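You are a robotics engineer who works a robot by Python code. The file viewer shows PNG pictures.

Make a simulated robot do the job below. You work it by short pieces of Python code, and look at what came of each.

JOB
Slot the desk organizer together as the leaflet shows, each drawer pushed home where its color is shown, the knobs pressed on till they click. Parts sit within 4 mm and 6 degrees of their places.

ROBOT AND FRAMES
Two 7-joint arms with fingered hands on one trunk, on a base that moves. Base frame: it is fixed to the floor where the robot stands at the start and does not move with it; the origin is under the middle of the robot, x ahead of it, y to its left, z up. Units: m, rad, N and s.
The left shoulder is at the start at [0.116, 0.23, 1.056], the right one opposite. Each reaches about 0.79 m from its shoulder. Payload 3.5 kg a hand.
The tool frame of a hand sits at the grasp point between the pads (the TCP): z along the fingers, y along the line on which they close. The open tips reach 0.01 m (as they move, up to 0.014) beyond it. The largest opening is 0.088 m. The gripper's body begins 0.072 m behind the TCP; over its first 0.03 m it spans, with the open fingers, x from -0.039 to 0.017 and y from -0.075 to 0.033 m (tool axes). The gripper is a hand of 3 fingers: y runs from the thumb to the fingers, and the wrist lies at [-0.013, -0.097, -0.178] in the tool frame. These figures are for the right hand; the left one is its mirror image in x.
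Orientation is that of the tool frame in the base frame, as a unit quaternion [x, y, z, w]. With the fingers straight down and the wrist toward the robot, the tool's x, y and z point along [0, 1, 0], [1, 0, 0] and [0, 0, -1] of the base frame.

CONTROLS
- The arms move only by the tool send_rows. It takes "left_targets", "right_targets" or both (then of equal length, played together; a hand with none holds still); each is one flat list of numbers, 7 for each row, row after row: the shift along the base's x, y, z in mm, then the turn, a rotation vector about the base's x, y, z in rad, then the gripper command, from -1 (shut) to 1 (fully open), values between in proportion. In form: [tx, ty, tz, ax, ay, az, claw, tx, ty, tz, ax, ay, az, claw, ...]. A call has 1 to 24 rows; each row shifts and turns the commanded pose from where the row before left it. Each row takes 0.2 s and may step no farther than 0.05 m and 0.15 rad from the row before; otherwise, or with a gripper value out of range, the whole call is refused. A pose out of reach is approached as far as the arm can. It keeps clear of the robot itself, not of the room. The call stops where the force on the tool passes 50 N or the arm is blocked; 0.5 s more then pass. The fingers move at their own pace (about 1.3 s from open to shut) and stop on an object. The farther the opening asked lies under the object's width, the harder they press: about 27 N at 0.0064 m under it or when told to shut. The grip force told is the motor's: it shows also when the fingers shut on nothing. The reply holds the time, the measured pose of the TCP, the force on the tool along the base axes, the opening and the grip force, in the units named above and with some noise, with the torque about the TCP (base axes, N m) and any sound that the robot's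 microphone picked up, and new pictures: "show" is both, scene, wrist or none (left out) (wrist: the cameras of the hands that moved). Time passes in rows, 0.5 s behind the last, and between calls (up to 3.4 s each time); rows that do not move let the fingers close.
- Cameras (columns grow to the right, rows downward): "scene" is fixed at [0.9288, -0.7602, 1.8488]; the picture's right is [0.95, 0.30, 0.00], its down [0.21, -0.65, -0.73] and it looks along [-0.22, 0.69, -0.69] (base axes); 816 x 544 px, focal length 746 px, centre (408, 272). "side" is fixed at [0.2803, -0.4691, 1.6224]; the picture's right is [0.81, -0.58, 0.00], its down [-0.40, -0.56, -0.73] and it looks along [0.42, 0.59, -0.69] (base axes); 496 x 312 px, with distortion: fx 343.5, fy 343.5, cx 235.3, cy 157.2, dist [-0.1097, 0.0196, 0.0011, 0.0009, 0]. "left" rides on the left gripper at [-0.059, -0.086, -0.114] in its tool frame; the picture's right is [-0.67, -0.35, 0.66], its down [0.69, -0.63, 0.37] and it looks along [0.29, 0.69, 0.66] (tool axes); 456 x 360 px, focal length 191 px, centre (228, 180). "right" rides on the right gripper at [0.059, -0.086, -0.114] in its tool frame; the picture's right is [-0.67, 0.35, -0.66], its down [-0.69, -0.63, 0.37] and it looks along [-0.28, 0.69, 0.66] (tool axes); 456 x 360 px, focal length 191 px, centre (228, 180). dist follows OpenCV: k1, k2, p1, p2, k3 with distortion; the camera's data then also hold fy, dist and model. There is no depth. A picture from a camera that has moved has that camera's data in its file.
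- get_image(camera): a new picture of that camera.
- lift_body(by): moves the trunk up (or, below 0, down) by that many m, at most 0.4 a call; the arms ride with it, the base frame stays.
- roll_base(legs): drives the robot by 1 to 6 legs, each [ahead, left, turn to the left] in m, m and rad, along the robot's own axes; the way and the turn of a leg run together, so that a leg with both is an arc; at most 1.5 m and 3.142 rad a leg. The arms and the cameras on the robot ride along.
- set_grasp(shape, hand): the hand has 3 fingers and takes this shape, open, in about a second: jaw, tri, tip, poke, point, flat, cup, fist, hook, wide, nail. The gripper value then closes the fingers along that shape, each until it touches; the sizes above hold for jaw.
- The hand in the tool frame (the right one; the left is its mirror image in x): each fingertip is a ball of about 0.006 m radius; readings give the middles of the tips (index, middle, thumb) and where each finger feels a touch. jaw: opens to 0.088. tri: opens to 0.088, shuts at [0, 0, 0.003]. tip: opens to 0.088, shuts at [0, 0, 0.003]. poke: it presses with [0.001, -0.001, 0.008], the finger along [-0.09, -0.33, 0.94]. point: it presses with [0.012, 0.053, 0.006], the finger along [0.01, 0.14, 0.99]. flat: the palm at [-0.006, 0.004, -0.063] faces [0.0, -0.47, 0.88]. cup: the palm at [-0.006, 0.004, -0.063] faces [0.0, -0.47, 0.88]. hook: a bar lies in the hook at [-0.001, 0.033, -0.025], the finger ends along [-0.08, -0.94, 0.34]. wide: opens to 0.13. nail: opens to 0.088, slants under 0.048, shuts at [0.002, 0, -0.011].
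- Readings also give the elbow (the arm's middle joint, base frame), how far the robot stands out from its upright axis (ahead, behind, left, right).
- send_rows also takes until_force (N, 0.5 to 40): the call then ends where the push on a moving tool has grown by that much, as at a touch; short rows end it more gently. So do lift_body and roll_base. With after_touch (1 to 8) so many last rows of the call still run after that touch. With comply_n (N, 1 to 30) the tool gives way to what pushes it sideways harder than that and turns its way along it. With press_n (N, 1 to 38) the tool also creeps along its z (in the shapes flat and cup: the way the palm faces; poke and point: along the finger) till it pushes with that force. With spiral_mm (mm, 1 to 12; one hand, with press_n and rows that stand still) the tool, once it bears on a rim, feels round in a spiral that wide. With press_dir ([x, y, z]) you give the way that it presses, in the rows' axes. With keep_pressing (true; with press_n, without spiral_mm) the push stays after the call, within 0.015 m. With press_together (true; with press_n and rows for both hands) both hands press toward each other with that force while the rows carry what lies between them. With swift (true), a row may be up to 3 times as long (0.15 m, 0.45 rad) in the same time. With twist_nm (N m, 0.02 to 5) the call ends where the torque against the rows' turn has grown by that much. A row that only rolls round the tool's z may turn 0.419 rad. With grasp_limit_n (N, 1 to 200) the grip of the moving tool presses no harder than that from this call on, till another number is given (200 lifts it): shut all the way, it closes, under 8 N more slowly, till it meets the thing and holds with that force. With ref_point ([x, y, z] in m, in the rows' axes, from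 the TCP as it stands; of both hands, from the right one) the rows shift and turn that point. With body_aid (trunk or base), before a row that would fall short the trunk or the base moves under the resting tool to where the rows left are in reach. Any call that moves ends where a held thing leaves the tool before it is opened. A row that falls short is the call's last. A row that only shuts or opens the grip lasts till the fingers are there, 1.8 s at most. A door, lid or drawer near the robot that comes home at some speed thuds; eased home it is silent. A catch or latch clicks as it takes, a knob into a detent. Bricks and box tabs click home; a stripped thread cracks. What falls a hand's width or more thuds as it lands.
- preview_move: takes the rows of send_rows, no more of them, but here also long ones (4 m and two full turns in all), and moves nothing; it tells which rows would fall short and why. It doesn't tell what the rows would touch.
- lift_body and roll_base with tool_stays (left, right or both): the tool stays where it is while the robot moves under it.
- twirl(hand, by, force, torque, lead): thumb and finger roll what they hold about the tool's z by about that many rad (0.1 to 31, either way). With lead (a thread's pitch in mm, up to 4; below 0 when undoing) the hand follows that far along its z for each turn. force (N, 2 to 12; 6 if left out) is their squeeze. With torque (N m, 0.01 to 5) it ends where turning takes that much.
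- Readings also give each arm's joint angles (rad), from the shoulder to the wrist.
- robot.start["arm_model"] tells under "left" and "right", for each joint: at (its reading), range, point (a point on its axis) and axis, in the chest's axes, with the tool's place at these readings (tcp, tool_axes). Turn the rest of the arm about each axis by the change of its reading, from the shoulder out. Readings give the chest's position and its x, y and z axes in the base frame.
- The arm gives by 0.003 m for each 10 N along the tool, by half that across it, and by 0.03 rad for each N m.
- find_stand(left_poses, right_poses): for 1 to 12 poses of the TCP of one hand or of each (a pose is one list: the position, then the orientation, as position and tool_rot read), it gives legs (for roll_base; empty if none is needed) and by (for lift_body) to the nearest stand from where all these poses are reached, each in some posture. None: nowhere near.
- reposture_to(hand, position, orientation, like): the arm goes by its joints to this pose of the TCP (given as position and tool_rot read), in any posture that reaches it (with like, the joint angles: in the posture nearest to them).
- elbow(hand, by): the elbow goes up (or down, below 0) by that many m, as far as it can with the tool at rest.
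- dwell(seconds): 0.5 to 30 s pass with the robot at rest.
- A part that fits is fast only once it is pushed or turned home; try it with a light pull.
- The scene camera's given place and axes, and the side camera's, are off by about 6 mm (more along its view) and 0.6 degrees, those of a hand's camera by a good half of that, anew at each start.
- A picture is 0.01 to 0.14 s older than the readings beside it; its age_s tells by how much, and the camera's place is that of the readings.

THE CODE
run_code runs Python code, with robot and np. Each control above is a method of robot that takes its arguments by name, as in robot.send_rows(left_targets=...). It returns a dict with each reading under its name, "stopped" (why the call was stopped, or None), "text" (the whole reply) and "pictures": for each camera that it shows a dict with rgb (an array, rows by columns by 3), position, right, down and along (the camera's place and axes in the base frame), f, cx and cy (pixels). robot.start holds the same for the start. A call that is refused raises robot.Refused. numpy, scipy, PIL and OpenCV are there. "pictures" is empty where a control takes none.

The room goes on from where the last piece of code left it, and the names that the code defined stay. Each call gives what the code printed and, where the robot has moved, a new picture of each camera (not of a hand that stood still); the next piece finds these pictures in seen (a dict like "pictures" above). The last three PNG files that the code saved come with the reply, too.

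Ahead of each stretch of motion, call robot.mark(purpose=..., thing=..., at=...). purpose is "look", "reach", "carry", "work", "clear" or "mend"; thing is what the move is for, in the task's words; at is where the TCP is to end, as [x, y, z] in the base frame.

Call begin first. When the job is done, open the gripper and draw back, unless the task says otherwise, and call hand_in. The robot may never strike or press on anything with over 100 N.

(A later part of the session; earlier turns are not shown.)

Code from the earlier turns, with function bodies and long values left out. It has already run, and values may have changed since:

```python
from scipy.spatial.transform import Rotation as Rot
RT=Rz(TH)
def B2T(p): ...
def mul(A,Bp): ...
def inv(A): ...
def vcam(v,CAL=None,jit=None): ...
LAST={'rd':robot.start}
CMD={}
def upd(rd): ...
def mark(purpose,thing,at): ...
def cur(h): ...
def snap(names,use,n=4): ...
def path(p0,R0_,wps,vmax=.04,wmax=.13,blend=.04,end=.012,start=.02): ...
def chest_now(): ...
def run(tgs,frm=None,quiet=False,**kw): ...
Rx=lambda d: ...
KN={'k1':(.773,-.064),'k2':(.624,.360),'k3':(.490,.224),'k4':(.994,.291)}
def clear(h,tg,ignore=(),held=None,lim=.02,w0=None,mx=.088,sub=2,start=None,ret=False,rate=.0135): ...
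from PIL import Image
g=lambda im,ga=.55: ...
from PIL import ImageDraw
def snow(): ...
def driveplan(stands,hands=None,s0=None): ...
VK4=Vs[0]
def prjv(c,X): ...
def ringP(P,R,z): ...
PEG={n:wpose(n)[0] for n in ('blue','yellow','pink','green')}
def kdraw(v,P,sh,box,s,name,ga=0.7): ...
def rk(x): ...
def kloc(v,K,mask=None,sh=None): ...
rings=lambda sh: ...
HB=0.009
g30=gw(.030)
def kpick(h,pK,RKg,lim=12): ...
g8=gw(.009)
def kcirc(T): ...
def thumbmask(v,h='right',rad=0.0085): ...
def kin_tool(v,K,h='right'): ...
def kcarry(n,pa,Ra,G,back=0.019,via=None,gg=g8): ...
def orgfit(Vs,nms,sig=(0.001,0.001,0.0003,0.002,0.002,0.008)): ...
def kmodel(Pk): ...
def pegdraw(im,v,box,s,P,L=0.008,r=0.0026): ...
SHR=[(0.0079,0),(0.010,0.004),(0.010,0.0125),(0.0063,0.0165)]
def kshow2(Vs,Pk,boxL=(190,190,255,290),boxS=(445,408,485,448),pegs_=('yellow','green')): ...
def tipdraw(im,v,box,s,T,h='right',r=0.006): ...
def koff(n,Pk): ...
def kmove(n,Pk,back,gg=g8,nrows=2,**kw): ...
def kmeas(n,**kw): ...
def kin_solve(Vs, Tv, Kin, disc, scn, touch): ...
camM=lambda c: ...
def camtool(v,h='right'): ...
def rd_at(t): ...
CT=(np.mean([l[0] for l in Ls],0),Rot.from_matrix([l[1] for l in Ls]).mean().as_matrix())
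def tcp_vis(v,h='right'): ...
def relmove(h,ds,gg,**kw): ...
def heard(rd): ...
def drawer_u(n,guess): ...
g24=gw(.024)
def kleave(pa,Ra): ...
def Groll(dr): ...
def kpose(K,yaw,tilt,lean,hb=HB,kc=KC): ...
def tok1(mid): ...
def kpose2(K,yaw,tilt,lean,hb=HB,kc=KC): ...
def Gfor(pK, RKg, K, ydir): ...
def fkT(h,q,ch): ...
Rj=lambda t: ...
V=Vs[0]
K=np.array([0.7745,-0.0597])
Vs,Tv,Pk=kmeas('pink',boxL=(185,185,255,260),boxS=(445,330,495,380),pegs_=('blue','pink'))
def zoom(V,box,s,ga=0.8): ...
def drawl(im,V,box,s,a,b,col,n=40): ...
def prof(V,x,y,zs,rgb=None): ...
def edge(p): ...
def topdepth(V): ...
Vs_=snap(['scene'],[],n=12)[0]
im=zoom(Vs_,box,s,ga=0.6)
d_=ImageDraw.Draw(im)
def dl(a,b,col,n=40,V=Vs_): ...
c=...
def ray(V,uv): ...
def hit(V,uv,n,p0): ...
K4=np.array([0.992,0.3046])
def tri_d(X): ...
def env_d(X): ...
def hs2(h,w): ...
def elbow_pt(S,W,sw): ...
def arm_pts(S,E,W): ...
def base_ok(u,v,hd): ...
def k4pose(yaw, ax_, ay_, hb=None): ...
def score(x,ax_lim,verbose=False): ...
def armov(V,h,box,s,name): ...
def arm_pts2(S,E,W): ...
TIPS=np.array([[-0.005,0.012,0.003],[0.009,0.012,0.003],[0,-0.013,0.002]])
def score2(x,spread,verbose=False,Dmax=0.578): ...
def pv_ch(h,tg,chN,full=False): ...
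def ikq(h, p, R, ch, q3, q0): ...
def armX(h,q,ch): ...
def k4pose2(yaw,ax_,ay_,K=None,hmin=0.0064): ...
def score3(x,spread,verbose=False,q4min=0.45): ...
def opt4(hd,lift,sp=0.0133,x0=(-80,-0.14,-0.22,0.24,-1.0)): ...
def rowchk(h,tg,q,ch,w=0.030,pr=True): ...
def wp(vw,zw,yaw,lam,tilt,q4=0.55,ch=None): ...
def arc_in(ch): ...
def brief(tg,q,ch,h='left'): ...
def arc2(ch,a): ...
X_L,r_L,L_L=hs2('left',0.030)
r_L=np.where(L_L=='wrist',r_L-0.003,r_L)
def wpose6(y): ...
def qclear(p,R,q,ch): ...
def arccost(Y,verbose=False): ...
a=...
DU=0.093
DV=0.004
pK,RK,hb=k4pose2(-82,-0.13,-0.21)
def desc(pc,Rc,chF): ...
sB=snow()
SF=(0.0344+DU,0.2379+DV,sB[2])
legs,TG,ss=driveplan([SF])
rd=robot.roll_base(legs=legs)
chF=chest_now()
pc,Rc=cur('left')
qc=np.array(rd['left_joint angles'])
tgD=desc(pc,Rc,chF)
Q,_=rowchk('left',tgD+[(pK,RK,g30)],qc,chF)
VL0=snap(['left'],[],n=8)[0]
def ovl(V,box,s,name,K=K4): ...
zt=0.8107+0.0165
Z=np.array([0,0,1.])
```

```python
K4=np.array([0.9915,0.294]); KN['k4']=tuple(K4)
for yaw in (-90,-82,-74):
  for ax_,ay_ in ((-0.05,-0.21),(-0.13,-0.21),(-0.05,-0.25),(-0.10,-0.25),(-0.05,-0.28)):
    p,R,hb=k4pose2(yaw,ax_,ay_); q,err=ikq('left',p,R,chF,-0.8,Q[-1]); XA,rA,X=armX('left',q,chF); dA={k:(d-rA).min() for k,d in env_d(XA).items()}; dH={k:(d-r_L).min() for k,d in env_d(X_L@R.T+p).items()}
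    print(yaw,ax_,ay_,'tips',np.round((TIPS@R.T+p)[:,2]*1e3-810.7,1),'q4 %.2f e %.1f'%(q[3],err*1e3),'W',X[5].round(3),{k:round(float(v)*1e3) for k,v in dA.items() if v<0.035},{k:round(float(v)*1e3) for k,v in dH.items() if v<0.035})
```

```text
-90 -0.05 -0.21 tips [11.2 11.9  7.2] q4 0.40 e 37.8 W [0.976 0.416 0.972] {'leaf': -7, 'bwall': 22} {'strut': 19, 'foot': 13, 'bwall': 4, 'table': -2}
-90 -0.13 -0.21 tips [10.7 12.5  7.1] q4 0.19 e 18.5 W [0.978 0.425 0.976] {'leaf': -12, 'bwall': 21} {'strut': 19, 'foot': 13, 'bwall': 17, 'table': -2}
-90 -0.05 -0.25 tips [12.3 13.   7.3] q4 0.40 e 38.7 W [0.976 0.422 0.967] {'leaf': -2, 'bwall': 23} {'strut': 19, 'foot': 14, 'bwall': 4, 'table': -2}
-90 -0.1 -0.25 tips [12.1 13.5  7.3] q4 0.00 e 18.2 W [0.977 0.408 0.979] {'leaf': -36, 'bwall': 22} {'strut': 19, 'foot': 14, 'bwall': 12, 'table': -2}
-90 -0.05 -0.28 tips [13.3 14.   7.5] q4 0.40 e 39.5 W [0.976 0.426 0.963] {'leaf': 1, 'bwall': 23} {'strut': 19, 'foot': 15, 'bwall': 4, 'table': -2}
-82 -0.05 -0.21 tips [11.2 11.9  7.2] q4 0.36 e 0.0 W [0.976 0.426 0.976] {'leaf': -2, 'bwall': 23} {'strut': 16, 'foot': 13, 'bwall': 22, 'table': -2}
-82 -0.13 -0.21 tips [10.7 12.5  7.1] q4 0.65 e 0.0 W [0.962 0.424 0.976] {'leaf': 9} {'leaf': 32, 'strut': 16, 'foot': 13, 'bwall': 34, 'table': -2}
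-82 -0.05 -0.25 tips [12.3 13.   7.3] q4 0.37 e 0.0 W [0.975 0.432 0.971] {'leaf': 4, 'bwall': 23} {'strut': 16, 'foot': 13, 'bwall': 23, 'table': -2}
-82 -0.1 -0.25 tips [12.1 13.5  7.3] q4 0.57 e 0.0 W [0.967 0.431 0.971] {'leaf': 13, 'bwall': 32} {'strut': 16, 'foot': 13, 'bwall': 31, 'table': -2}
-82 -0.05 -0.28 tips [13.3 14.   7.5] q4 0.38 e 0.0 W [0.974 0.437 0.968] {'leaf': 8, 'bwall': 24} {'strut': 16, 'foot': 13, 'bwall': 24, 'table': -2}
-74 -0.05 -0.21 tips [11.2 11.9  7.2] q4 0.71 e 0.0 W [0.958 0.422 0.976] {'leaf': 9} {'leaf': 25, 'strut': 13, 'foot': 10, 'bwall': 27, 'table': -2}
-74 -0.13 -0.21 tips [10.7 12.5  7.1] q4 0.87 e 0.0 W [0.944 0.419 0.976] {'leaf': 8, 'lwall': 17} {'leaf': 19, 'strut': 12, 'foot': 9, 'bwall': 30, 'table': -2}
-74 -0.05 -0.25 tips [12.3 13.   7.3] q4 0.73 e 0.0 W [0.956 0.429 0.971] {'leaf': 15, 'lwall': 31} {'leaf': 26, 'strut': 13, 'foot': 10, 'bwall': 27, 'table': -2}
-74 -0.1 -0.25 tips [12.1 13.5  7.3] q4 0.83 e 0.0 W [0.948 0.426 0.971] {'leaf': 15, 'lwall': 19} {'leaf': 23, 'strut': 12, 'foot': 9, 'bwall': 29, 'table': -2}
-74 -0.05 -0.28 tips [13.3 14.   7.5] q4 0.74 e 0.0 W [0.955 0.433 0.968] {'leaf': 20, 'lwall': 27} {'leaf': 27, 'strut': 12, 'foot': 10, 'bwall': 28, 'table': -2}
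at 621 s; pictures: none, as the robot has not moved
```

```python
GA=(-76,-0.06,-0.24); pK,RK,hb=k4pose2(*GA)
tgD=path(pc,Rc,[wp(0.490,1.09,-84,-21,5,0.5,chF),wp(0.478,1.045,-81,-8,6,0.52,chF),(pK+[-0.006,0.038,0.032],Rx(4)@RK,g30),(pK+[-0.002,0.009,0.023],RK,g30)],vmax=0.035,wmax=0.10,blend=0.03,start=0.015,end=0.008)
Q,cl=rowchk('left',tgD+[(pK,RK,g30)],qc,chF); r=pv_ch('left',tgD+[(pK,RK,g30)],chF); print(r)
assert cl[:-1].min()>0.013 and r.startswith('every')
mark('reach','last knob, behind the leaflet',pK)
rd=run({'left':tgD})
```

```text
0 [0.923 0.477 0.935] [ 2.26  1.51 -1.37  0.55 -2.31  2.38  0.85] E [0.475 1.023] e0 A {'lwall': 26} H {'leaf': 28, 'lwall': 33}
1 [0.936 0.47  0.913] [ 2.16  1.5  -1.28  0.54 -2.23  2.27  0.93] E [0.473 1.01 ] e0 A {'lwall': 28} H {}
2 [0.95  0.457 0.891] [ 2.07  1.48 -1.2   0.52 -2.13  2.16  1.01] E [0.469 0.997] e0 A {'lwall': 31} H {}
3 [0.96  0.438 0.875] [ 1.99  1.46 -1.12  0.51 -2.04  2.08  1.08] E [0.466 0.986] e0 A {'lwall': 34} H {}
4 [0.968 0.416 0.863] [ 1.92  1.44 -1.04  0.52 -1.94  2.    1.15] E [0.465 0.976] e0 A {} H {}
5 [0.974 0.393 0.857] [ 1.85  1.43 -0.96  0.54 -1.86  1.93  1.23] E [0.464 0.967] e0 A {} H {'foot': 32, 'table': 35}
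6 [0.978 0.371 0.856] [ 1.8   1.42 -0.88  0.57 -1.78  1.87  1.31] E [0.465 0.959] e0 A {} H {'strut': 27, 'foot': 33}
7 [0.981 0.349 0.855] [ 1.74  1.41 -0.81  0.6  -1.7   1.79  1.39] E [0.466 0.95 ] e0 A {'leaf': 33, 'lwall': 35} H {'leaf': 25, 'strut': 24, 'foot': 31, 'table': 33}
8 [0.985 0.326 0.852] [ 1.69  1.39 -0.74  0.64 -1.63  1.72  1.46] E [0.465 0.94 ] e0 A {'leaf': 26} H {'leaf': 16, 'strut': 25, 'foot': 27, 'bwall': 34, 'table': 28}
9 [0.987 0.31  0.848] [ 1.66  1.37 -0.71  0.65 -1.59  1.67  1.5 ] E [0.463 0.934] e0 A {'leaf': 20} H {'leaf': 14, 'strut': 22, 'foot': 24, 'bwall': 31, 'table': 23}
10 [0.988 0.303 0.846] [ 1.65  1.36 -0.7   0.66 -1.58  1.65  1.51] E [0.461 0.931] e0 A {'leaf': 17} H {'leaf': 15, 'strut': 20, 'foot': 22, 'bwall': 31, 'table': 21}
11 [0.99  0.294 0.823] [ 1.59  1.34 -0.67  0.69 -1.55  1.59  1.53] E [0.461 0.918] e0 A {'leaf': 14} H {'leaf': 28, 'strut': 13, 'foot': 10, 'bwall': 29, 'table': -2}
every row is in reach
left p [0.9883 0.3038 0.8459] y [ 0.227 -0.944  0.239] z [ 0.113 -0.218 -0.969] F [-0.5 -0.2  0.4] M [0.01 0.02 0.02] w 0.0299 gf 0.1
   q [ 1.65  1.37 -0.69  0.68 -1.57  1.65  1.52] el [0.678 0.468 0.934] tips [[-0.0045, 0.0208, 0.0044], [0.0096, 0.0205, 0.003], [-0.0004, -0.0213, 0.002]]
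  > left joints allow a turn about the tool's z of: [0.0, -0.873]
   err mm [ 0.3  0.4 -0.1] deg [ 0.01  0.16 -0.07]
at 624 s; pictures: scene, left, side
```

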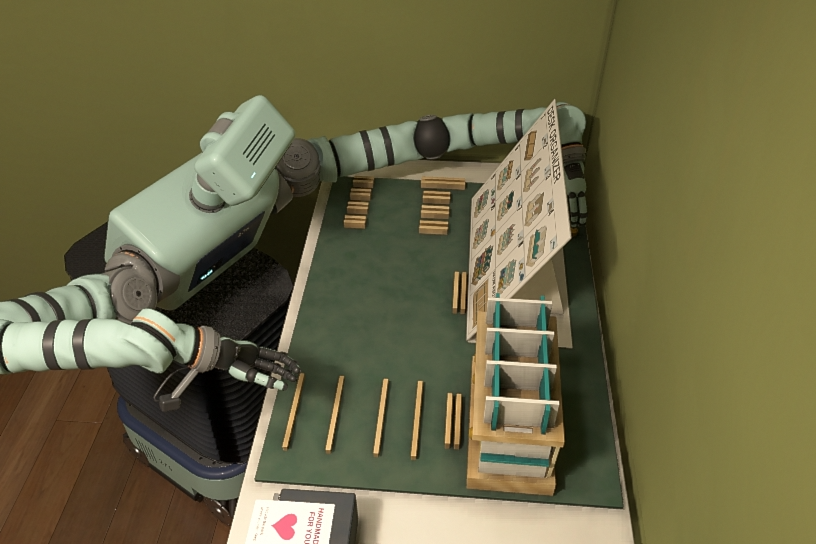

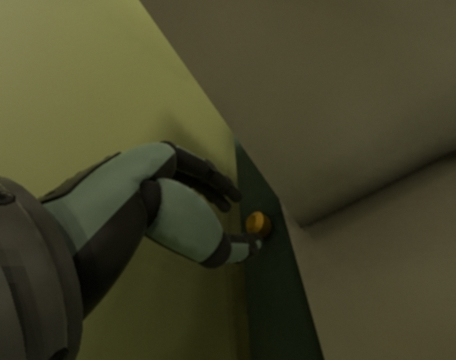

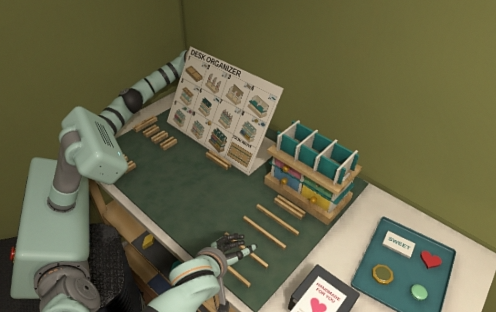

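```python
def ct_of(h,n=6):
    o=[]
    for i in range(n):
        r=robot.get_image(camera=h); pic=r['pictures'][h]; v_={'name':h,'cam':pic}
        P=(B2T(r[h+'_position']),RT.T@Rot.from_quat(r[h+'_tool_rot']).as_matrix()); o.append(mul(inv(P),camM(vcam(v_))))
    return np.mean([x[0] for x in o],0),Rot.from_matrix([x[1] for x in o]).mean().as_matrix(),np.std([x[0] for x in o],0)
a=ct_of('right'); print(a[0],CT[0],a[2],np.degrees(Rot.from_matrix(a[1]@CT[1].T).as_rotvec()))
a=ct_of('left'); CTL=a[:2]; print(a[0],a[2])
def tcp_visL(v): return mul(camM(vcam(v)),inv(CTL))
V=snap(['left'],[],n=10)[0]; Tv=tcp_visL(V); print(Tv[0],cur('left')[0])
K=kloc(V,K4,thumbmask(V,'left')); print(K)
print('knob in tool',np.round(Tv[1].T@(np.array([*K,0.8107+HB])-Tv[0])*1000,1))
im=kdraw(V,(np.array([*K,0.8107]),np.eye(3)),SHR,(215,185,285,265),12,None,ga=0.5)
d_=ImageDraw.Draw(im); c=vcam(V)
for t_ in LAST['rd']['left_fingertips']:
    X=Tv[0]+Tv[1]@np.array(t_); uv=prjv(c,[X])[0]; dep=np.linalg.norm(X-B2T(c['position'])); rp=0.006/dep*191*12; x,y=(uv[0]+.5-215)*12,(uv[1]+.5-185)*12; d_.ellipse([x-rp,y-rp,x+rp,y+rp],outline='lime')
im.save('a.png'); ovl(V,(150,80,400,360),3,'b.png',K=K)
```

```text
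Traceback (most recent call last):
  File "code438", line 7, in <module>
    a=ct_of('right'); print(a[0],CT[0],a[2],np.degrees(Rot.from_matrix(a[1]@CT[1].T).as_rotvec()))
  File "code438", line 5, in ct_of
    P=(B2T(r[h+'_position']),RT.T@Rot.from_quat(r[h+'_tool_rot']).as_matrix()); o.append(mul(inv(P),camM(vcam(v_))))
           ~^^^^^^^^^^^^^^^
KeyError: 'right_position'
at 624 s; pictures: none, as the robot has not moved
```

```python
def ct_of(h):
    r=robot.start; pic=r['pictures'][h]; P=(B2T(r[h+'_position']),RT.T@Rot.from_quat(r[h+'_tool_rot']).as_matrix()); return mul(inv(P),camM(vcam({'name':h,'cam':pic})))
a=ct_of('right'); print(a[0],CT[0],np.degrees(Rot.from_matrix(a[1]@CT[1].T).as_rotvec()))
CTL=ct_of('left'); print(CTL[0])
def tcp_visL(v): return mul(camM(vcam(v)),inv(CTL))
V=snap(['left'],[],n=10)[0]; Tv=tcp_visL(V); print(Tv[0],cur('left')[0])
K=kloc(V,K4,thumbmask(V,'left')); print(K)
print('knob in tool',np.round(Tv[1].T@(np.array([*K,0.8107+HB])-Tv[0])*1000,1))
def kdrawL(V,Tv,P,box,s,name,ga=0.5):
    im=kdraw(V,P,SHR,box,s,None,ga=ga); d_=ImageDraw.Draw(im); c=vcam(V)
    for t_ in LAST['rd'][V['name']+'_fingertips']:
        X=Tv[0]+Tv[1]@np.array(t_); uv=prjv(c,[X])[0]; dep=np.linalg.norm(X-B2T(c['position'])); rp=0.006/dep*191*s; x,y=(uv[0]+.5-box[0])*s,(uv[1]+.5-box[1])*s; d_.ellipse([x-rp,y-rp,x+rp,y+rp],outline='lime')
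    if name: im.save(name)
    return im
kdrawL(V,Tv,(np.array([*K,0.8107]),np.eye(3)),(210,180,285,265),12,'a.png'); ovl(V,(150,80,400,360),3,'b.png',K=K)
```

```text
[ 0.0608 -0.088  -0.1143] [ 0.0601 -0.087  -0.1144] [ 0.2762 -0.0552 -0.1038]
[-0.055  -0.0816 -0.1131]
[0.9866 0.3026 0.8463] [0.9883 0.3038 0.8459]
[0.9931 0.2943]
knob in tool [ 2.6  2.9 28.4]
at 624 s; pictures: a.png, b.png
```

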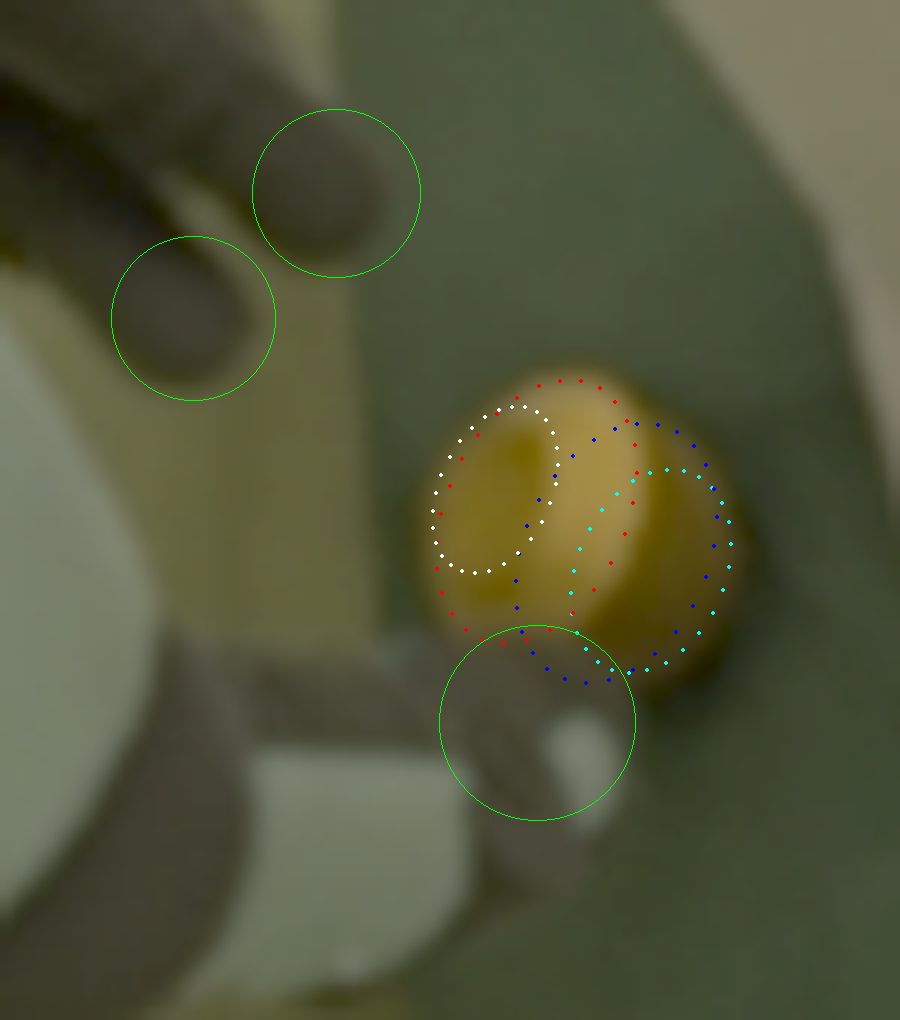

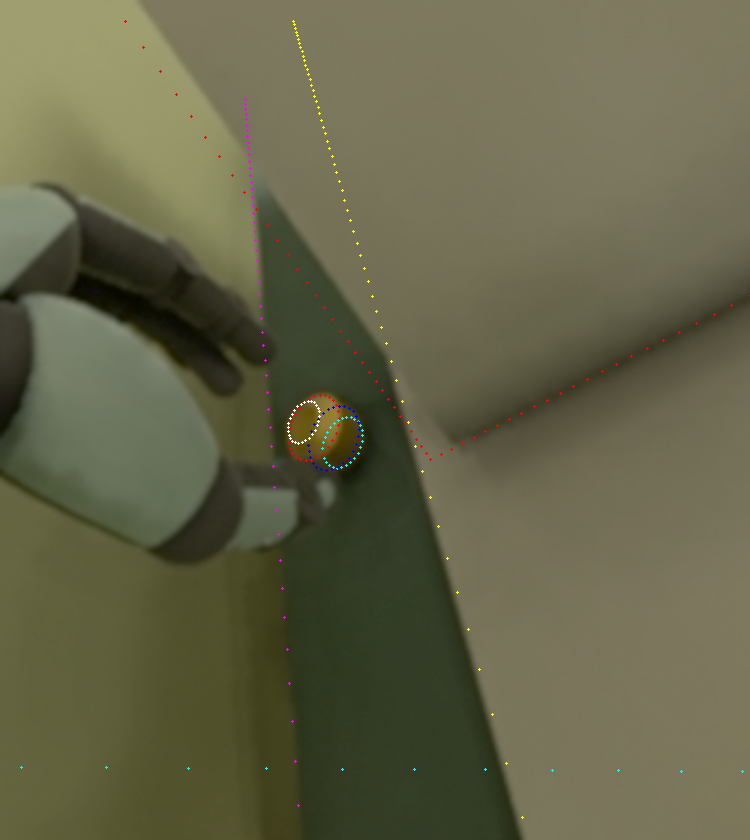

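```python
def calD(h):
    pic=robot.start['pictures'][h]; return mul(inv(camM(pic)),camM(vcam({'name':h,'cam':pic})))
rawR=mul(CT,inv(calD('right'))); print(rawR[0],rawR[1].round(3))
M_=np.diag([-1.,1,1]); rawL=(M_@rawR[0],M_@rawR[1]@np.diag([-1.,1,1])); CTL0=CTL; CTL=mul(rawL,calD('left')); print(CTL[0],CTL0[0],np.degrees(Rot.from_matrix(CTL[1]@CTL0[1].T).as_rotvec()))
V=snap(['left'],[],n=16)[0]; Tv=tcp_visL(V); print(Tv[0],cur('left')[0],CMD['left'][0])
K=kloc(V,K4,thumbmask(V,'left')); print(K)
print('knob in tool',np.round(Tv[1].T@(np.array([*K,0.8107+HB])-Tv[0])*1000,1))
_=kdrawL(V,Tv,(np.array([*K,0.8107]),np.eye(3)),(210,180,285,265),12,'a.png')
pK,RK,hb=k4pose2(*GA,K=K); d=pK-Tv[0]; print(np.round(d*1e3,1),hb)
p_,R_=cur('left'); rowchk('left',[(p_+d*f,R_,g30) for f in ([0.5,0.6,0.3],[0.9,0.95,0.7],[1,1,1])],np.array(LAST['rd']['left_joint angles']),chest_now())
```

```text
[ 0.0591 -0.0847 -0.1136] [[-0.669 -0.686 -0.285]
 [ 0.349 -0.629  0.695]
 [-0.656  0.366  0.66 ]]
[-0.0563 -0.0795 -0.112 ] [-0.055  -0.0816 -0.1131] [0.1023 0.1919 0.0906]
[0.987 0.305 0.847] [0.9883 0.3038 0.8459] [0.988  0.3034 0.846 ]
[0.9932 0.2943]
knob in tool [ 1.8  4.9 29.5]
[  4.6 -10.3 -24. ] 0.009458624618345226
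0 [0.991 0.298 0.839] [ 1.65  1.34 -0.7   0.64 -1.58  1.64  1.51] E [0.457 0.927] e0 A {'leaf': 13} H {'leaf': 21, 'strut': 19, 'foot': 18, 'bwall': 28, 'table': 14}
1 [0.992 0.294 0.829] [ 1.63  1.32 -0.69  0.64 -1.57  1.62  1.51] E [0.455 0.923] e0 A {'leaf': 11} H {'leaf': 27, 'strut': 17, 'foot': 15, 'bwall': 26, 'table': 4}
2 [0.993 0.293 0.822] [ 1.61  1.32 -0.69  0.65 -1.56  1.6   1.51] E [0.455 0.919] e0 A {'leaf': 12} H {'leaf': 31, 'strut': 16, 'foot': 13, 'bwall': 26, 'table': -3}
at 624 s; pictures: a.png
```

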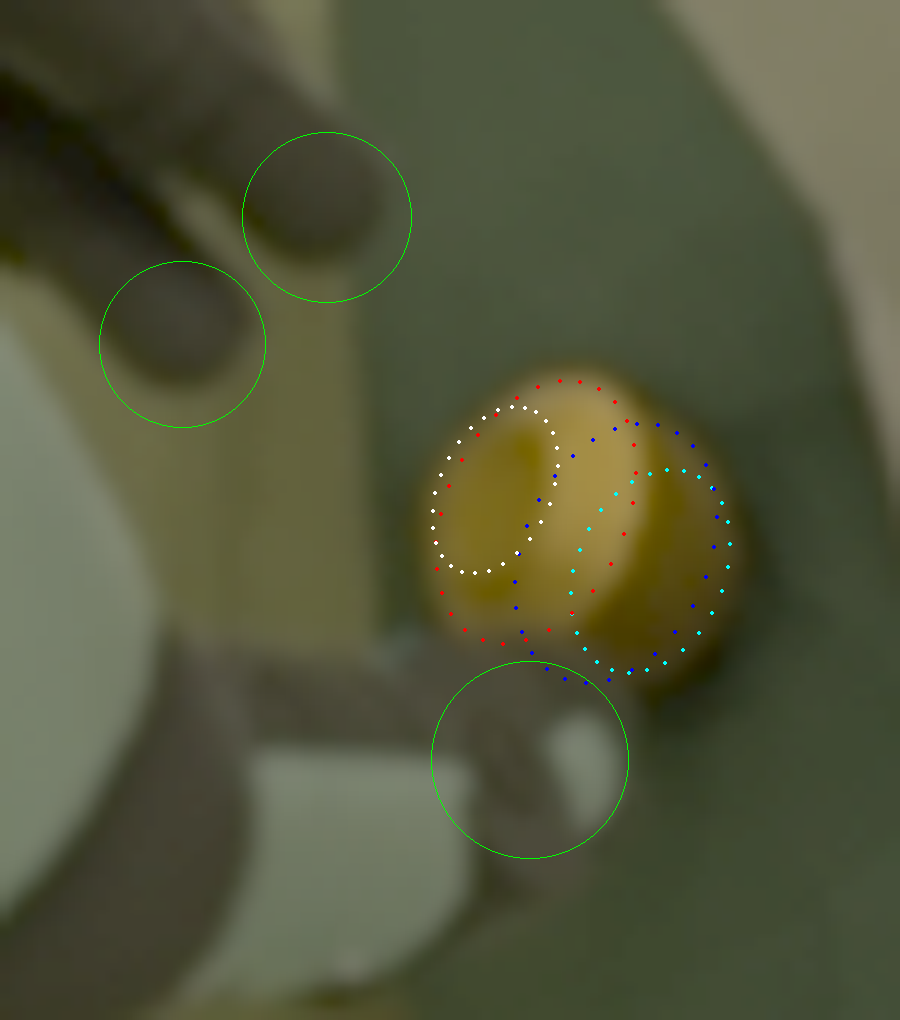

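```python
CTL=mul((np.array([-0.059,-0.086,-0.114]),Rot.from_matrix([rawL[1],mul(CTL0,inv(calD('left')))[1]]).mean().as_matrix()),calD('left'))
Tv=tcp_visL(V); pK,RK,hb=k4pose2(*GA,K=K); d=pK-Tv[0]+[0,0.0003,0.0013]; print(np.round(d*1e3,1))
mark('reach','last knob, behind the leaflet',cur('left')[0]+d)
rd=relmove('left',[d*f for f in np.array([[0.45,0.5,0.28],[0.85,0.9,0.6],[1,1,0.87],[1,1,1]])],g30)
V2=snap(['left'],[],n=12)[0]; Tv=tcp_visL(V2); K2=kloc(V2,K,thumbmask(V2,'left')); print(K2,Tv[0])
print('knob in tool',np.round(Tv[1].T@(np.array([*K2,0.8107+hb])-Tv[0])*1000,1),'first K',np.round(Tv[1].T@(np.array([*K,0.8107+hb])-Tv[0])*1000,1))
_=kdrawL(V2,Tv,(np.array([*K2,0.8107]),np.eye(3)),(200,175,275,260),12,'a.png')
```

```text
[  4.3  -8.7 -22.6]
left p [0.993  0.2932 0.8243] y [ 0.227 -0.945  0.237] z [ 0.113 -0.216 -0.97 ] F [ 0.3 -0.4  0.9] M [ 0.04 -0.01 -0.01] w 0.0299 gf 0.0
   q [ 1.61  1.34 -0.68  0.67 -1.56  1.6   1.52] el [0.678 0.461 0.921] tips [[-0.0045, 0.0208, 0.0044], [0.0096, 0.0205, 0.003], [-0.0004, -0.0213, 0.002]]
  > left_touch: [-, -, [-0.0025, -0.0249, 0.0092]]
  > left joints allow a turn about the tool's z of: [0.0, -0.698]
   err mm [ 0.5 -1.9  1. ] deg [ 0.13  0.01 -0.02]
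[0.9939 0.2948] [0.9932 0.295  0.8245]
knob in tool [ 0.4 -0.6  4.3] first K [-0.5 -0.4  4.3]
at 625 s; pictures: scene, left, side, a.png
```

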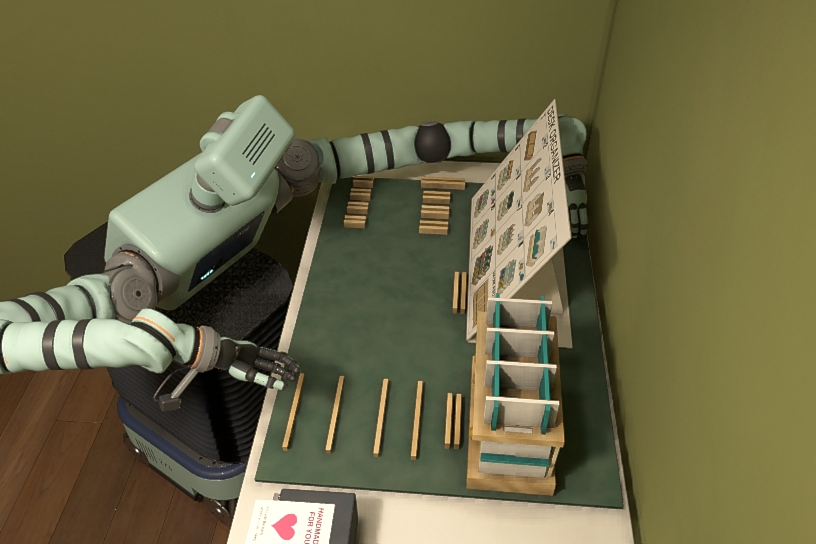

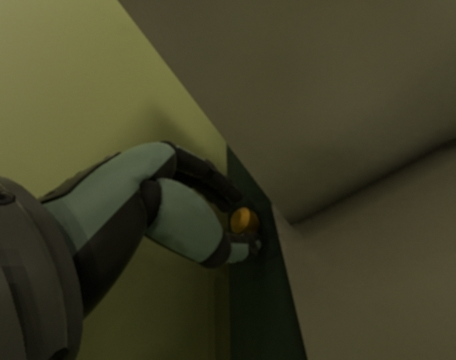

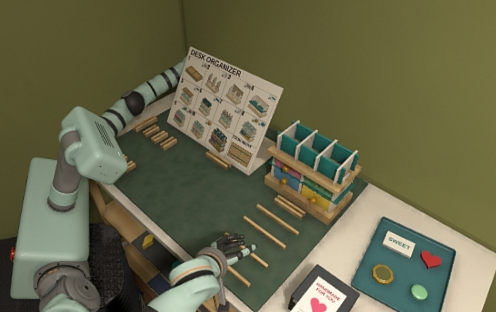

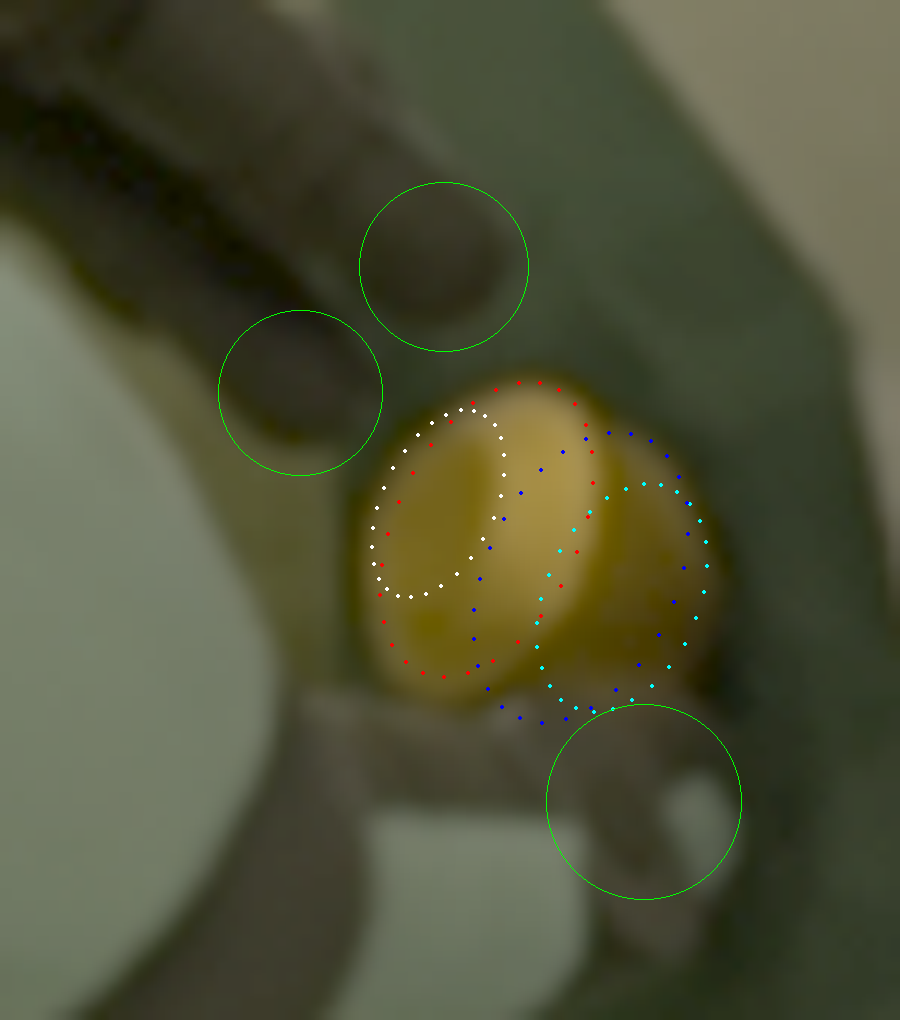

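```python
p,R=cur('left'); dx=R@np.array([-0.0007,-0.0004,0]); dx[2]=0
rd=run({'left':[(p+dx+[0,0,-0.0008],R,g24),(p+dx+[0,0,-0.0014],R,g24)]+[(p+dx+[0,0,-0.0021],R,g8)]*5},grasp_limit_n=8)
T_=rd['left_touch']; print(kcirc(T_) if all(t is not None for t in T_) else T_)
V3=snap(['left'],[],n=12)[0]; Tv=tcp_visL(V3); K3=kloc(V3,K2,thumbmask(V3,'left')); print(K3,Tv[0])
print('knob in tool',np.round(Tv[1].T@(np.array([*K3,0.8107+hb])-Tv[0])*1000,1), 'touch heights',[round(float((Tv[0]+Tv[1]@np.array(t))[2]-0.8107)*1e3,1) for t in T_ if t is not None])
_=kdrawL(V3,Tv,(np.array([*K3,0.8107]),np.eye(3)),(200,175,275,260),12,'a.png')
```

```text
left p [0.9928 0.2936 0.8225] y [ 0.227 -0.945  0.237] z [ 0.113 -0.216 -0.97 ] F [0.7 0.2 3.2] M [-0.   -0.02  0.01] w 0.017 gf 8.1
   q [ 1.6   1.34 -0.68  0.68 -1.55  1.6   1.53] el [0.677 0.46  0.919] tips [[-0.0053, 0.0126, 0.0028], [0.0086, 0.0134, 0.0033], [-0.0005, -0.0129, 0.0012]]
  > left_mean force: [0.14, 0.12, 1.65]
  > left_touch: [[-0.0044, 0.0096, 0.0026], [0.0063, 0.0103, 0.0023], [-0.0006, -0.0089, 0.0029]]
  > right_mean force: [-0.21, -0.29, -0.14]
  > left joints allow a turn about the tool's z of: [0.0, -0.698]
   err mm [0.6 0.2 0.3] deg [0. 0. 0.]
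(array([0.0015, 0.0012]), np.float64(0.010297959245039064), np.float64(0.0026))
[0.9944 0.2902] [0.9924 0.2935 0.8218]
knob in tool [1.1 3.2 2.6] touch heights [10.6, 11.7, 6.1]
at 627 s; pictures: scene, left, side, a.png
```

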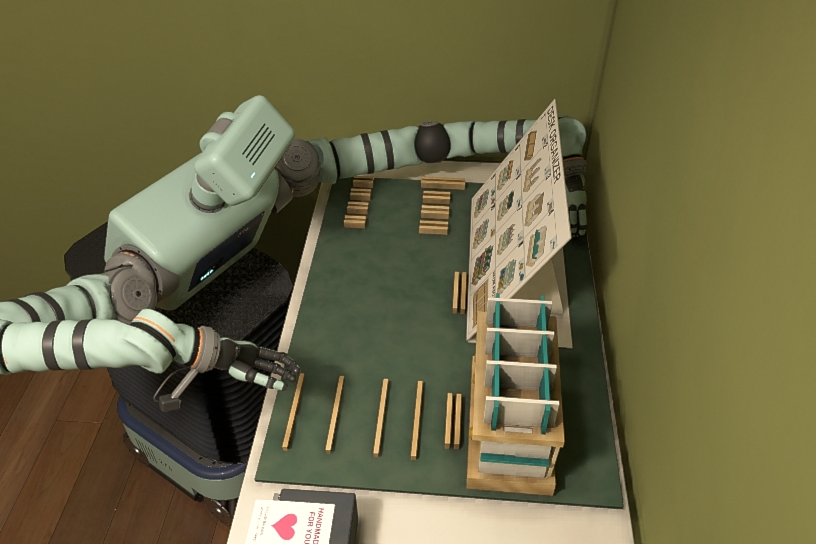

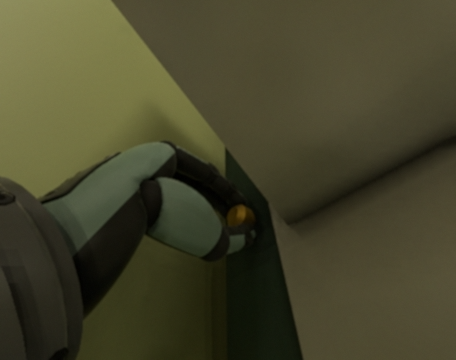

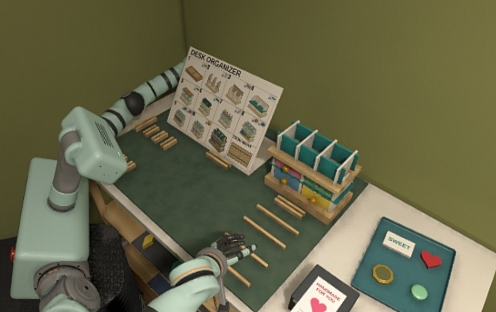

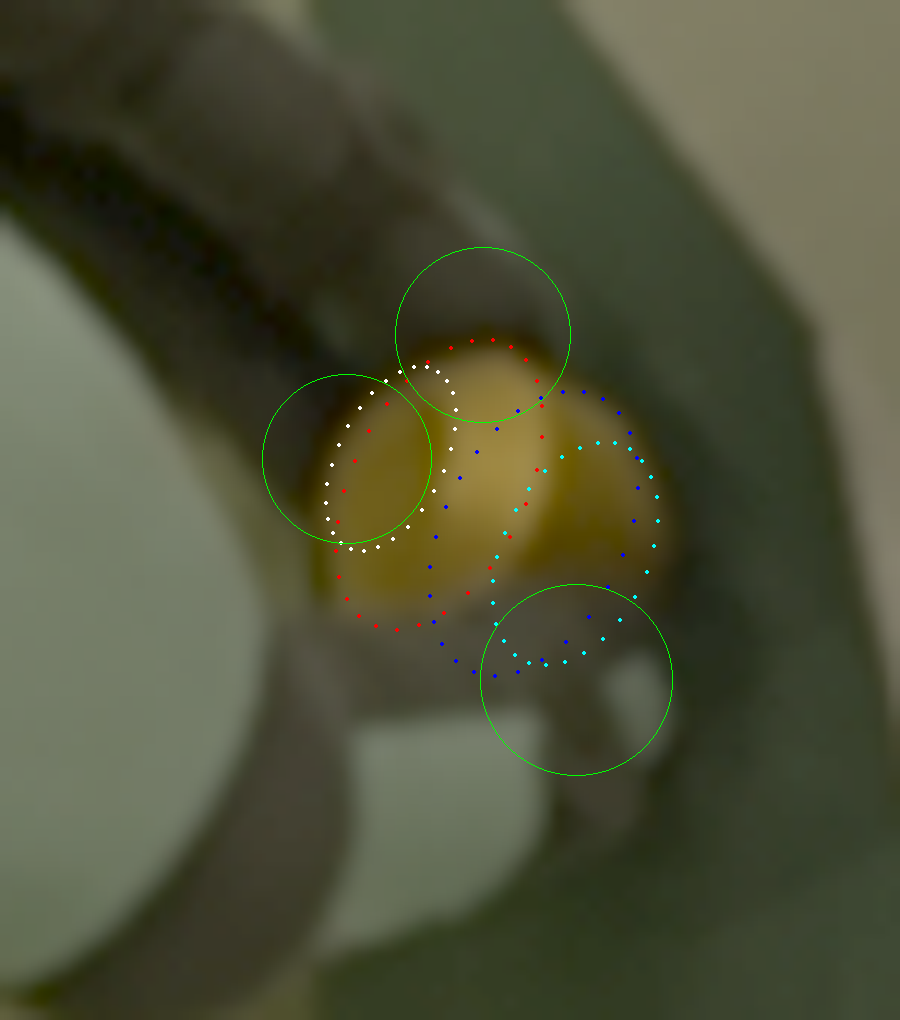

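```python
im_ref=V3['cam']['rgb'].copy(); Tv_pick=Tv; K_pick=K3
mark('carry','last knob to the green drawer',PEG['green']+[-0.03,0,0])
rd=relmove('left',[(0,0.0005,0.003),(-0.0005,0.003,0.008),(-0.001,0.006,0.012)],g8)
T_=rd['left_touch']; print(kcirc(T_) if all(t is not None for t in T_) else T_)
V4_=snap(['left'],[],n=12)[0]
def cmp2(ims,box=(210,190,270,250),s=12,ga=0.5,name='a.png'):
    T=[]
    for i_ in ims:
        im=Image.fromarray(np.clip(g(i_,ga),0,255).astype('uint8')).crop(box).resize(((box[2]-box[0])*s,(box[3]-box[1])*s),Image.BICUBIC); d_=ImageDraw.Draw(im)
        for x in range(box[0],box[2],10):
            for y in range(box[1],box[3],10): xx,yy=(x+.5-box[0])*s,(y+.5-box[1])*s; d_.line([xx-4,yy,xx+4,yy],fill='cyan'); d_.line([xx,yy-4,xx,yy+4],fill='cyan')
        T.append(np.array(im))
    Image.fromarray(np.hstack(T)).save(name)
cmp2([im_ref,V4_['cam']['rgb']])
```

```text
left p [0.9928 0.3012 0.8318] y [ 0.227 -0.945  0.237] z [ 0.113 -0.216 -0.97 ] F [ 0.3 -0.6  0.1] M [-0.02  0.    0.  ] w 0.0165 gf 7.9
   q [ 1.63  1.35 -0.69  0.66 -1.56  1.63  1.51] el [0.68  0.461 0.927] tips [[-0.0055, 0.0122, 0.0026], [0.0092, 0.013, 0.0028], [0.0006, -0.0138, 0.0019]]
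  > left_touch: [[-0.0034, 0.009, 0.0025], [0.0057, 0.0086, 0.002], [-0.0003, -0.009, 0.0025]]
  > left joints allow a turn about the tool's z of: [0.0, -0.873]
   err mm [ 1.   1.6 -2.7] deg [0. 0. 0.]
(array([0.0008, 0.0005]), np.float64(0.009515328007175592), np.float64(0.0023333333333333335))
at 628 s; pictures: scene, left, side, a.png
```

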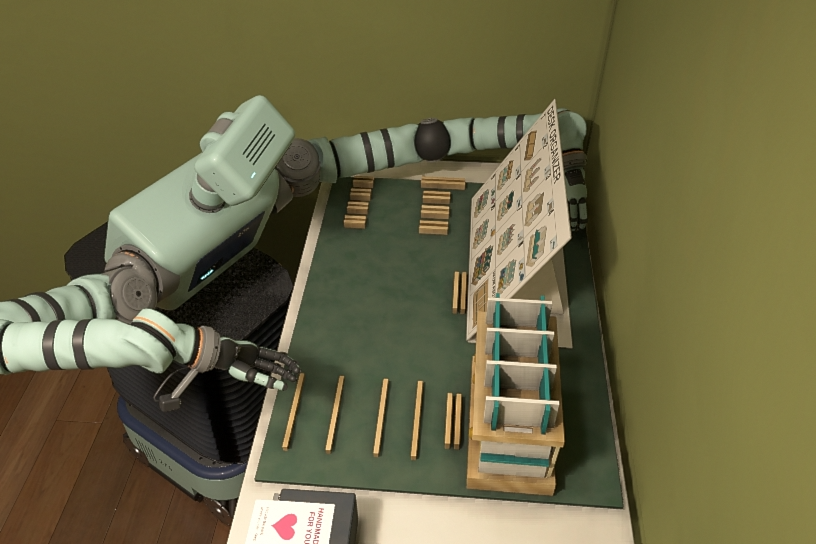

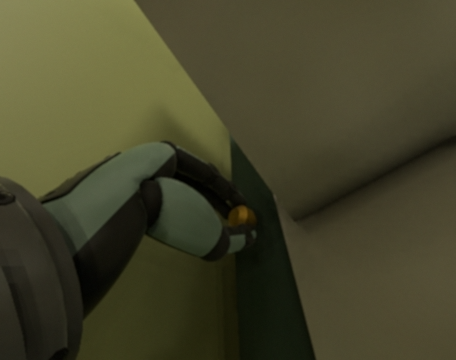

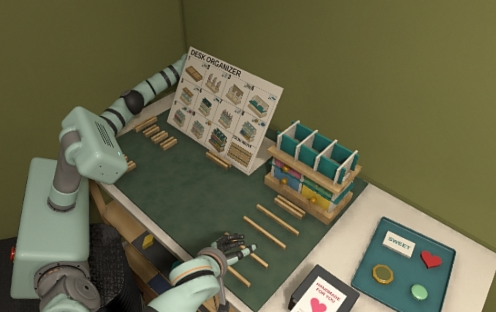

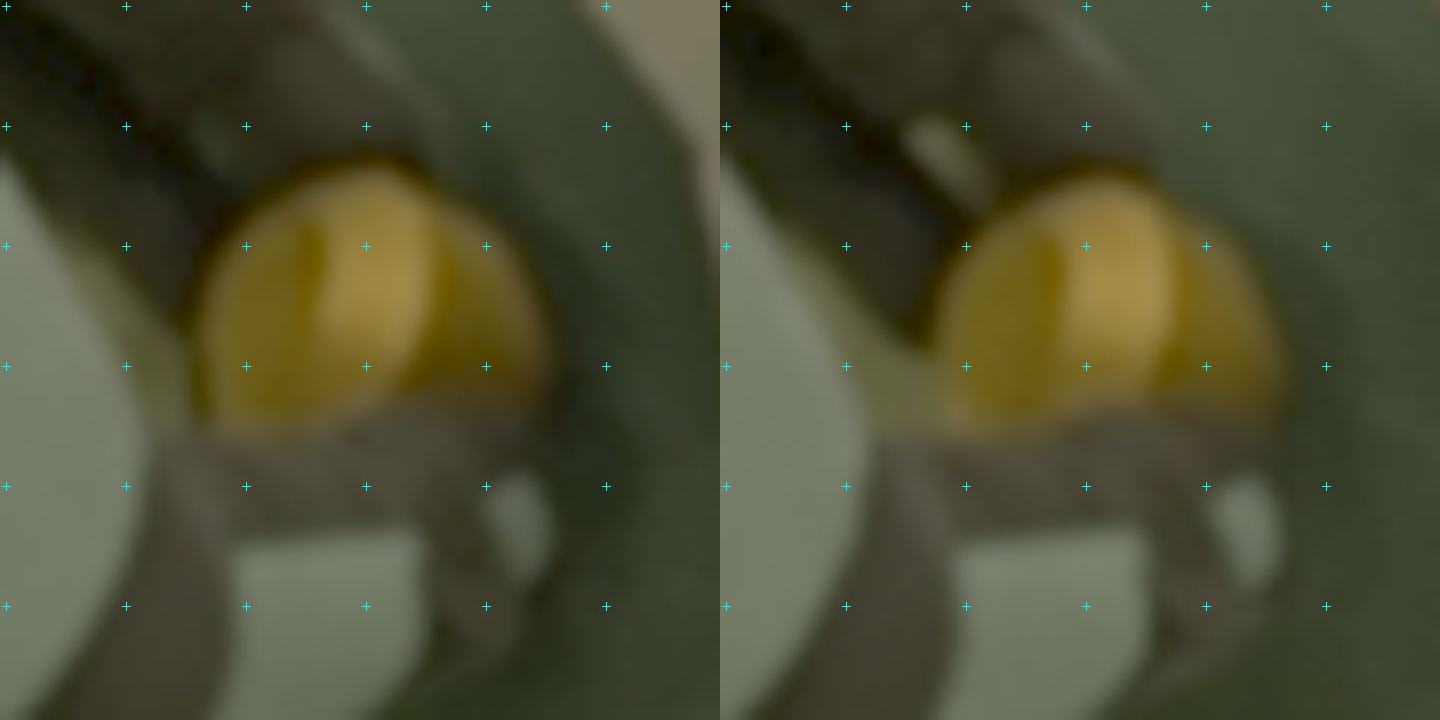

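```python
pa,Ra=cur('left'); chF=chest_now(); q=np.array(LAST['rd']['left_joint angles'])
w_=[(pK+[-0.004,0.02,0.027],Rx(1)@RK,g8),(pK+[-0.008,0.042,0.034],Rx(4)@RK,g8),wp(0.478,1.045,-81,-8,6,0.52,chF),wp(0.491,1.09,-84,-21,5,0.5,chF),wp(0.496,1.145,-86,-25,3,0.54,chF)]
w_=[(a_,b_,g8) for a_,b_,_ in w_]
tg=path(pa,Ra,w_,vmax=0.033,wmax=0.10,blend=0.025,start=0.01,end=0.012)
Q,cl=rowchk('left',tg,q,chF,w=0.017); r=pv_ch('left',tg,chF); print(r)
assert cl.min()>0.011 and r.startswith('every')
rd=run({'left':tg})
T_=rd['left_touch']; print(kcirc(T_) if all(t is not None for t in T_) else T_)
V5_=snap(['left'],[],n=12)[0]; cmp2([V4_['cam']['rgb'],V5_['cam']['rgb']])
```

```text
0 [0.991 0.307 0.839] [ 1.66  1.35 -0.71  0.63 -1.58  1.66  1.48] E [0.458 0.93 ] e0 A {'leaf': 19} H {'leaf': 21, 'strut': 21, 'foot': 21, 'bwall': 29, 'table': 16}
1 [0.986 0.325 0.851] [ 1.69  1.38 -0.74  0.63 -1.62  1.71  1.46] E [0.465 0.939] e0 A {'leaf': 27} H {'leaf': 17, 'strut': 24, 'foot': 29, 'bwall': 33, 'table': 28}
2 [0.982 0.349 0.857] [ 1.74  1.41 -0.81  0.6  -1.69  1.79  1.4 ] E [0.468 0.95 ] e0 A {'leaf': 34, 'lwall': 34} H {'leaf': 26, 'strut': 26, 'foot': 33, 'table': 35}
3 [0.978 0.371 0.857] [ 1.8   1.42 -0.88  0.57 -1.77  1.87  1.31] E [0.466 0.959] e0 A {'lwall': 35} H {'strut': 29, 'foot': 34}
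4 [0.974 0.393 0.857] [ 1.86  1.43 -0.96  0.54 -1.85  1.93  1.23] E [0.465 0.966] e0 A {} H {'foot': 32}
5 [0.968 0.416 0.863] [ 1.92  1.44 -1.04  0.52 -1.94  2.    1.16] E [0.466 0.975] e0 A {} H {}
6 [0.96  0.44  0.876] [ 2.    1.46 -1.13  0.51 -2.04  2.09  1.08] E [0.467 0.987] e0 A {'lwall': 33} H {}
7 [0.949 0.46  0.892] [ 2.08  1.48 -1.21  0.52 -2.14  2.17  1.  ] E [0.47  0.998] e0 A {'lwall': 30} H {}
8 [0.934 0.473 0.914] [ 2.17  1.51 -1.3   0.54 -2.24  2.28  0.92] E [0.475 1.011] e0 A {'lwall': 26} H {'lwall': 34}
9 [0.923 0.479 0.933] [ 2.26  1.52 -1.37  0.55 -2.31  2.38  0.86] E [0.477 1.021] e0 A {'lwall': 24} H {'leaf': 31, 'lwall': 32}
10 [0.917 0.483 0.942] [ 2.31  1.52 -1.41  0.55 -2.36  2.43  0.81] E [0.477 1.027] e0 A {'lwall': 24} H {'leaf': 29, 'lwall': 31}
every row is in reach
left p [0.916  0.4809 0.9437] y [ 0.094 -0.906 -0.412] z [ 0.049  0.418 -0.907] F [-0.2  1.2 -0.4] M [ 0.02 -0.02  0.01] w 0.0139 gf 8.1
   q [ 2.32  1.54 -1.4   0.58 -2.36  2.44  0.83] el [0.644 0.482 1.026] tips [[-0.0053, 0.0118, 0.0043], [0.0085, 0.0118, 0.003], [-0.001, -0.0146, 0.0021]]
  > left_touch: [[-0.003, 0.0077, 0.0034], [0.006, 0.0081, 0.0014], [0.0001, -0.0096, 0.003]]
  > left joints allow a turn about the tool's z of: [0.0, -1.396]
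   err mm [-0.6 -1.8  1.3] deg [-0.31 -0.15  0.11]
(array([ 0.0019, -0.0004]), np.float64(0.009411705754658866), np.float64(0.0026))
at 631 s; pictures: scene, left, side, a.png
```

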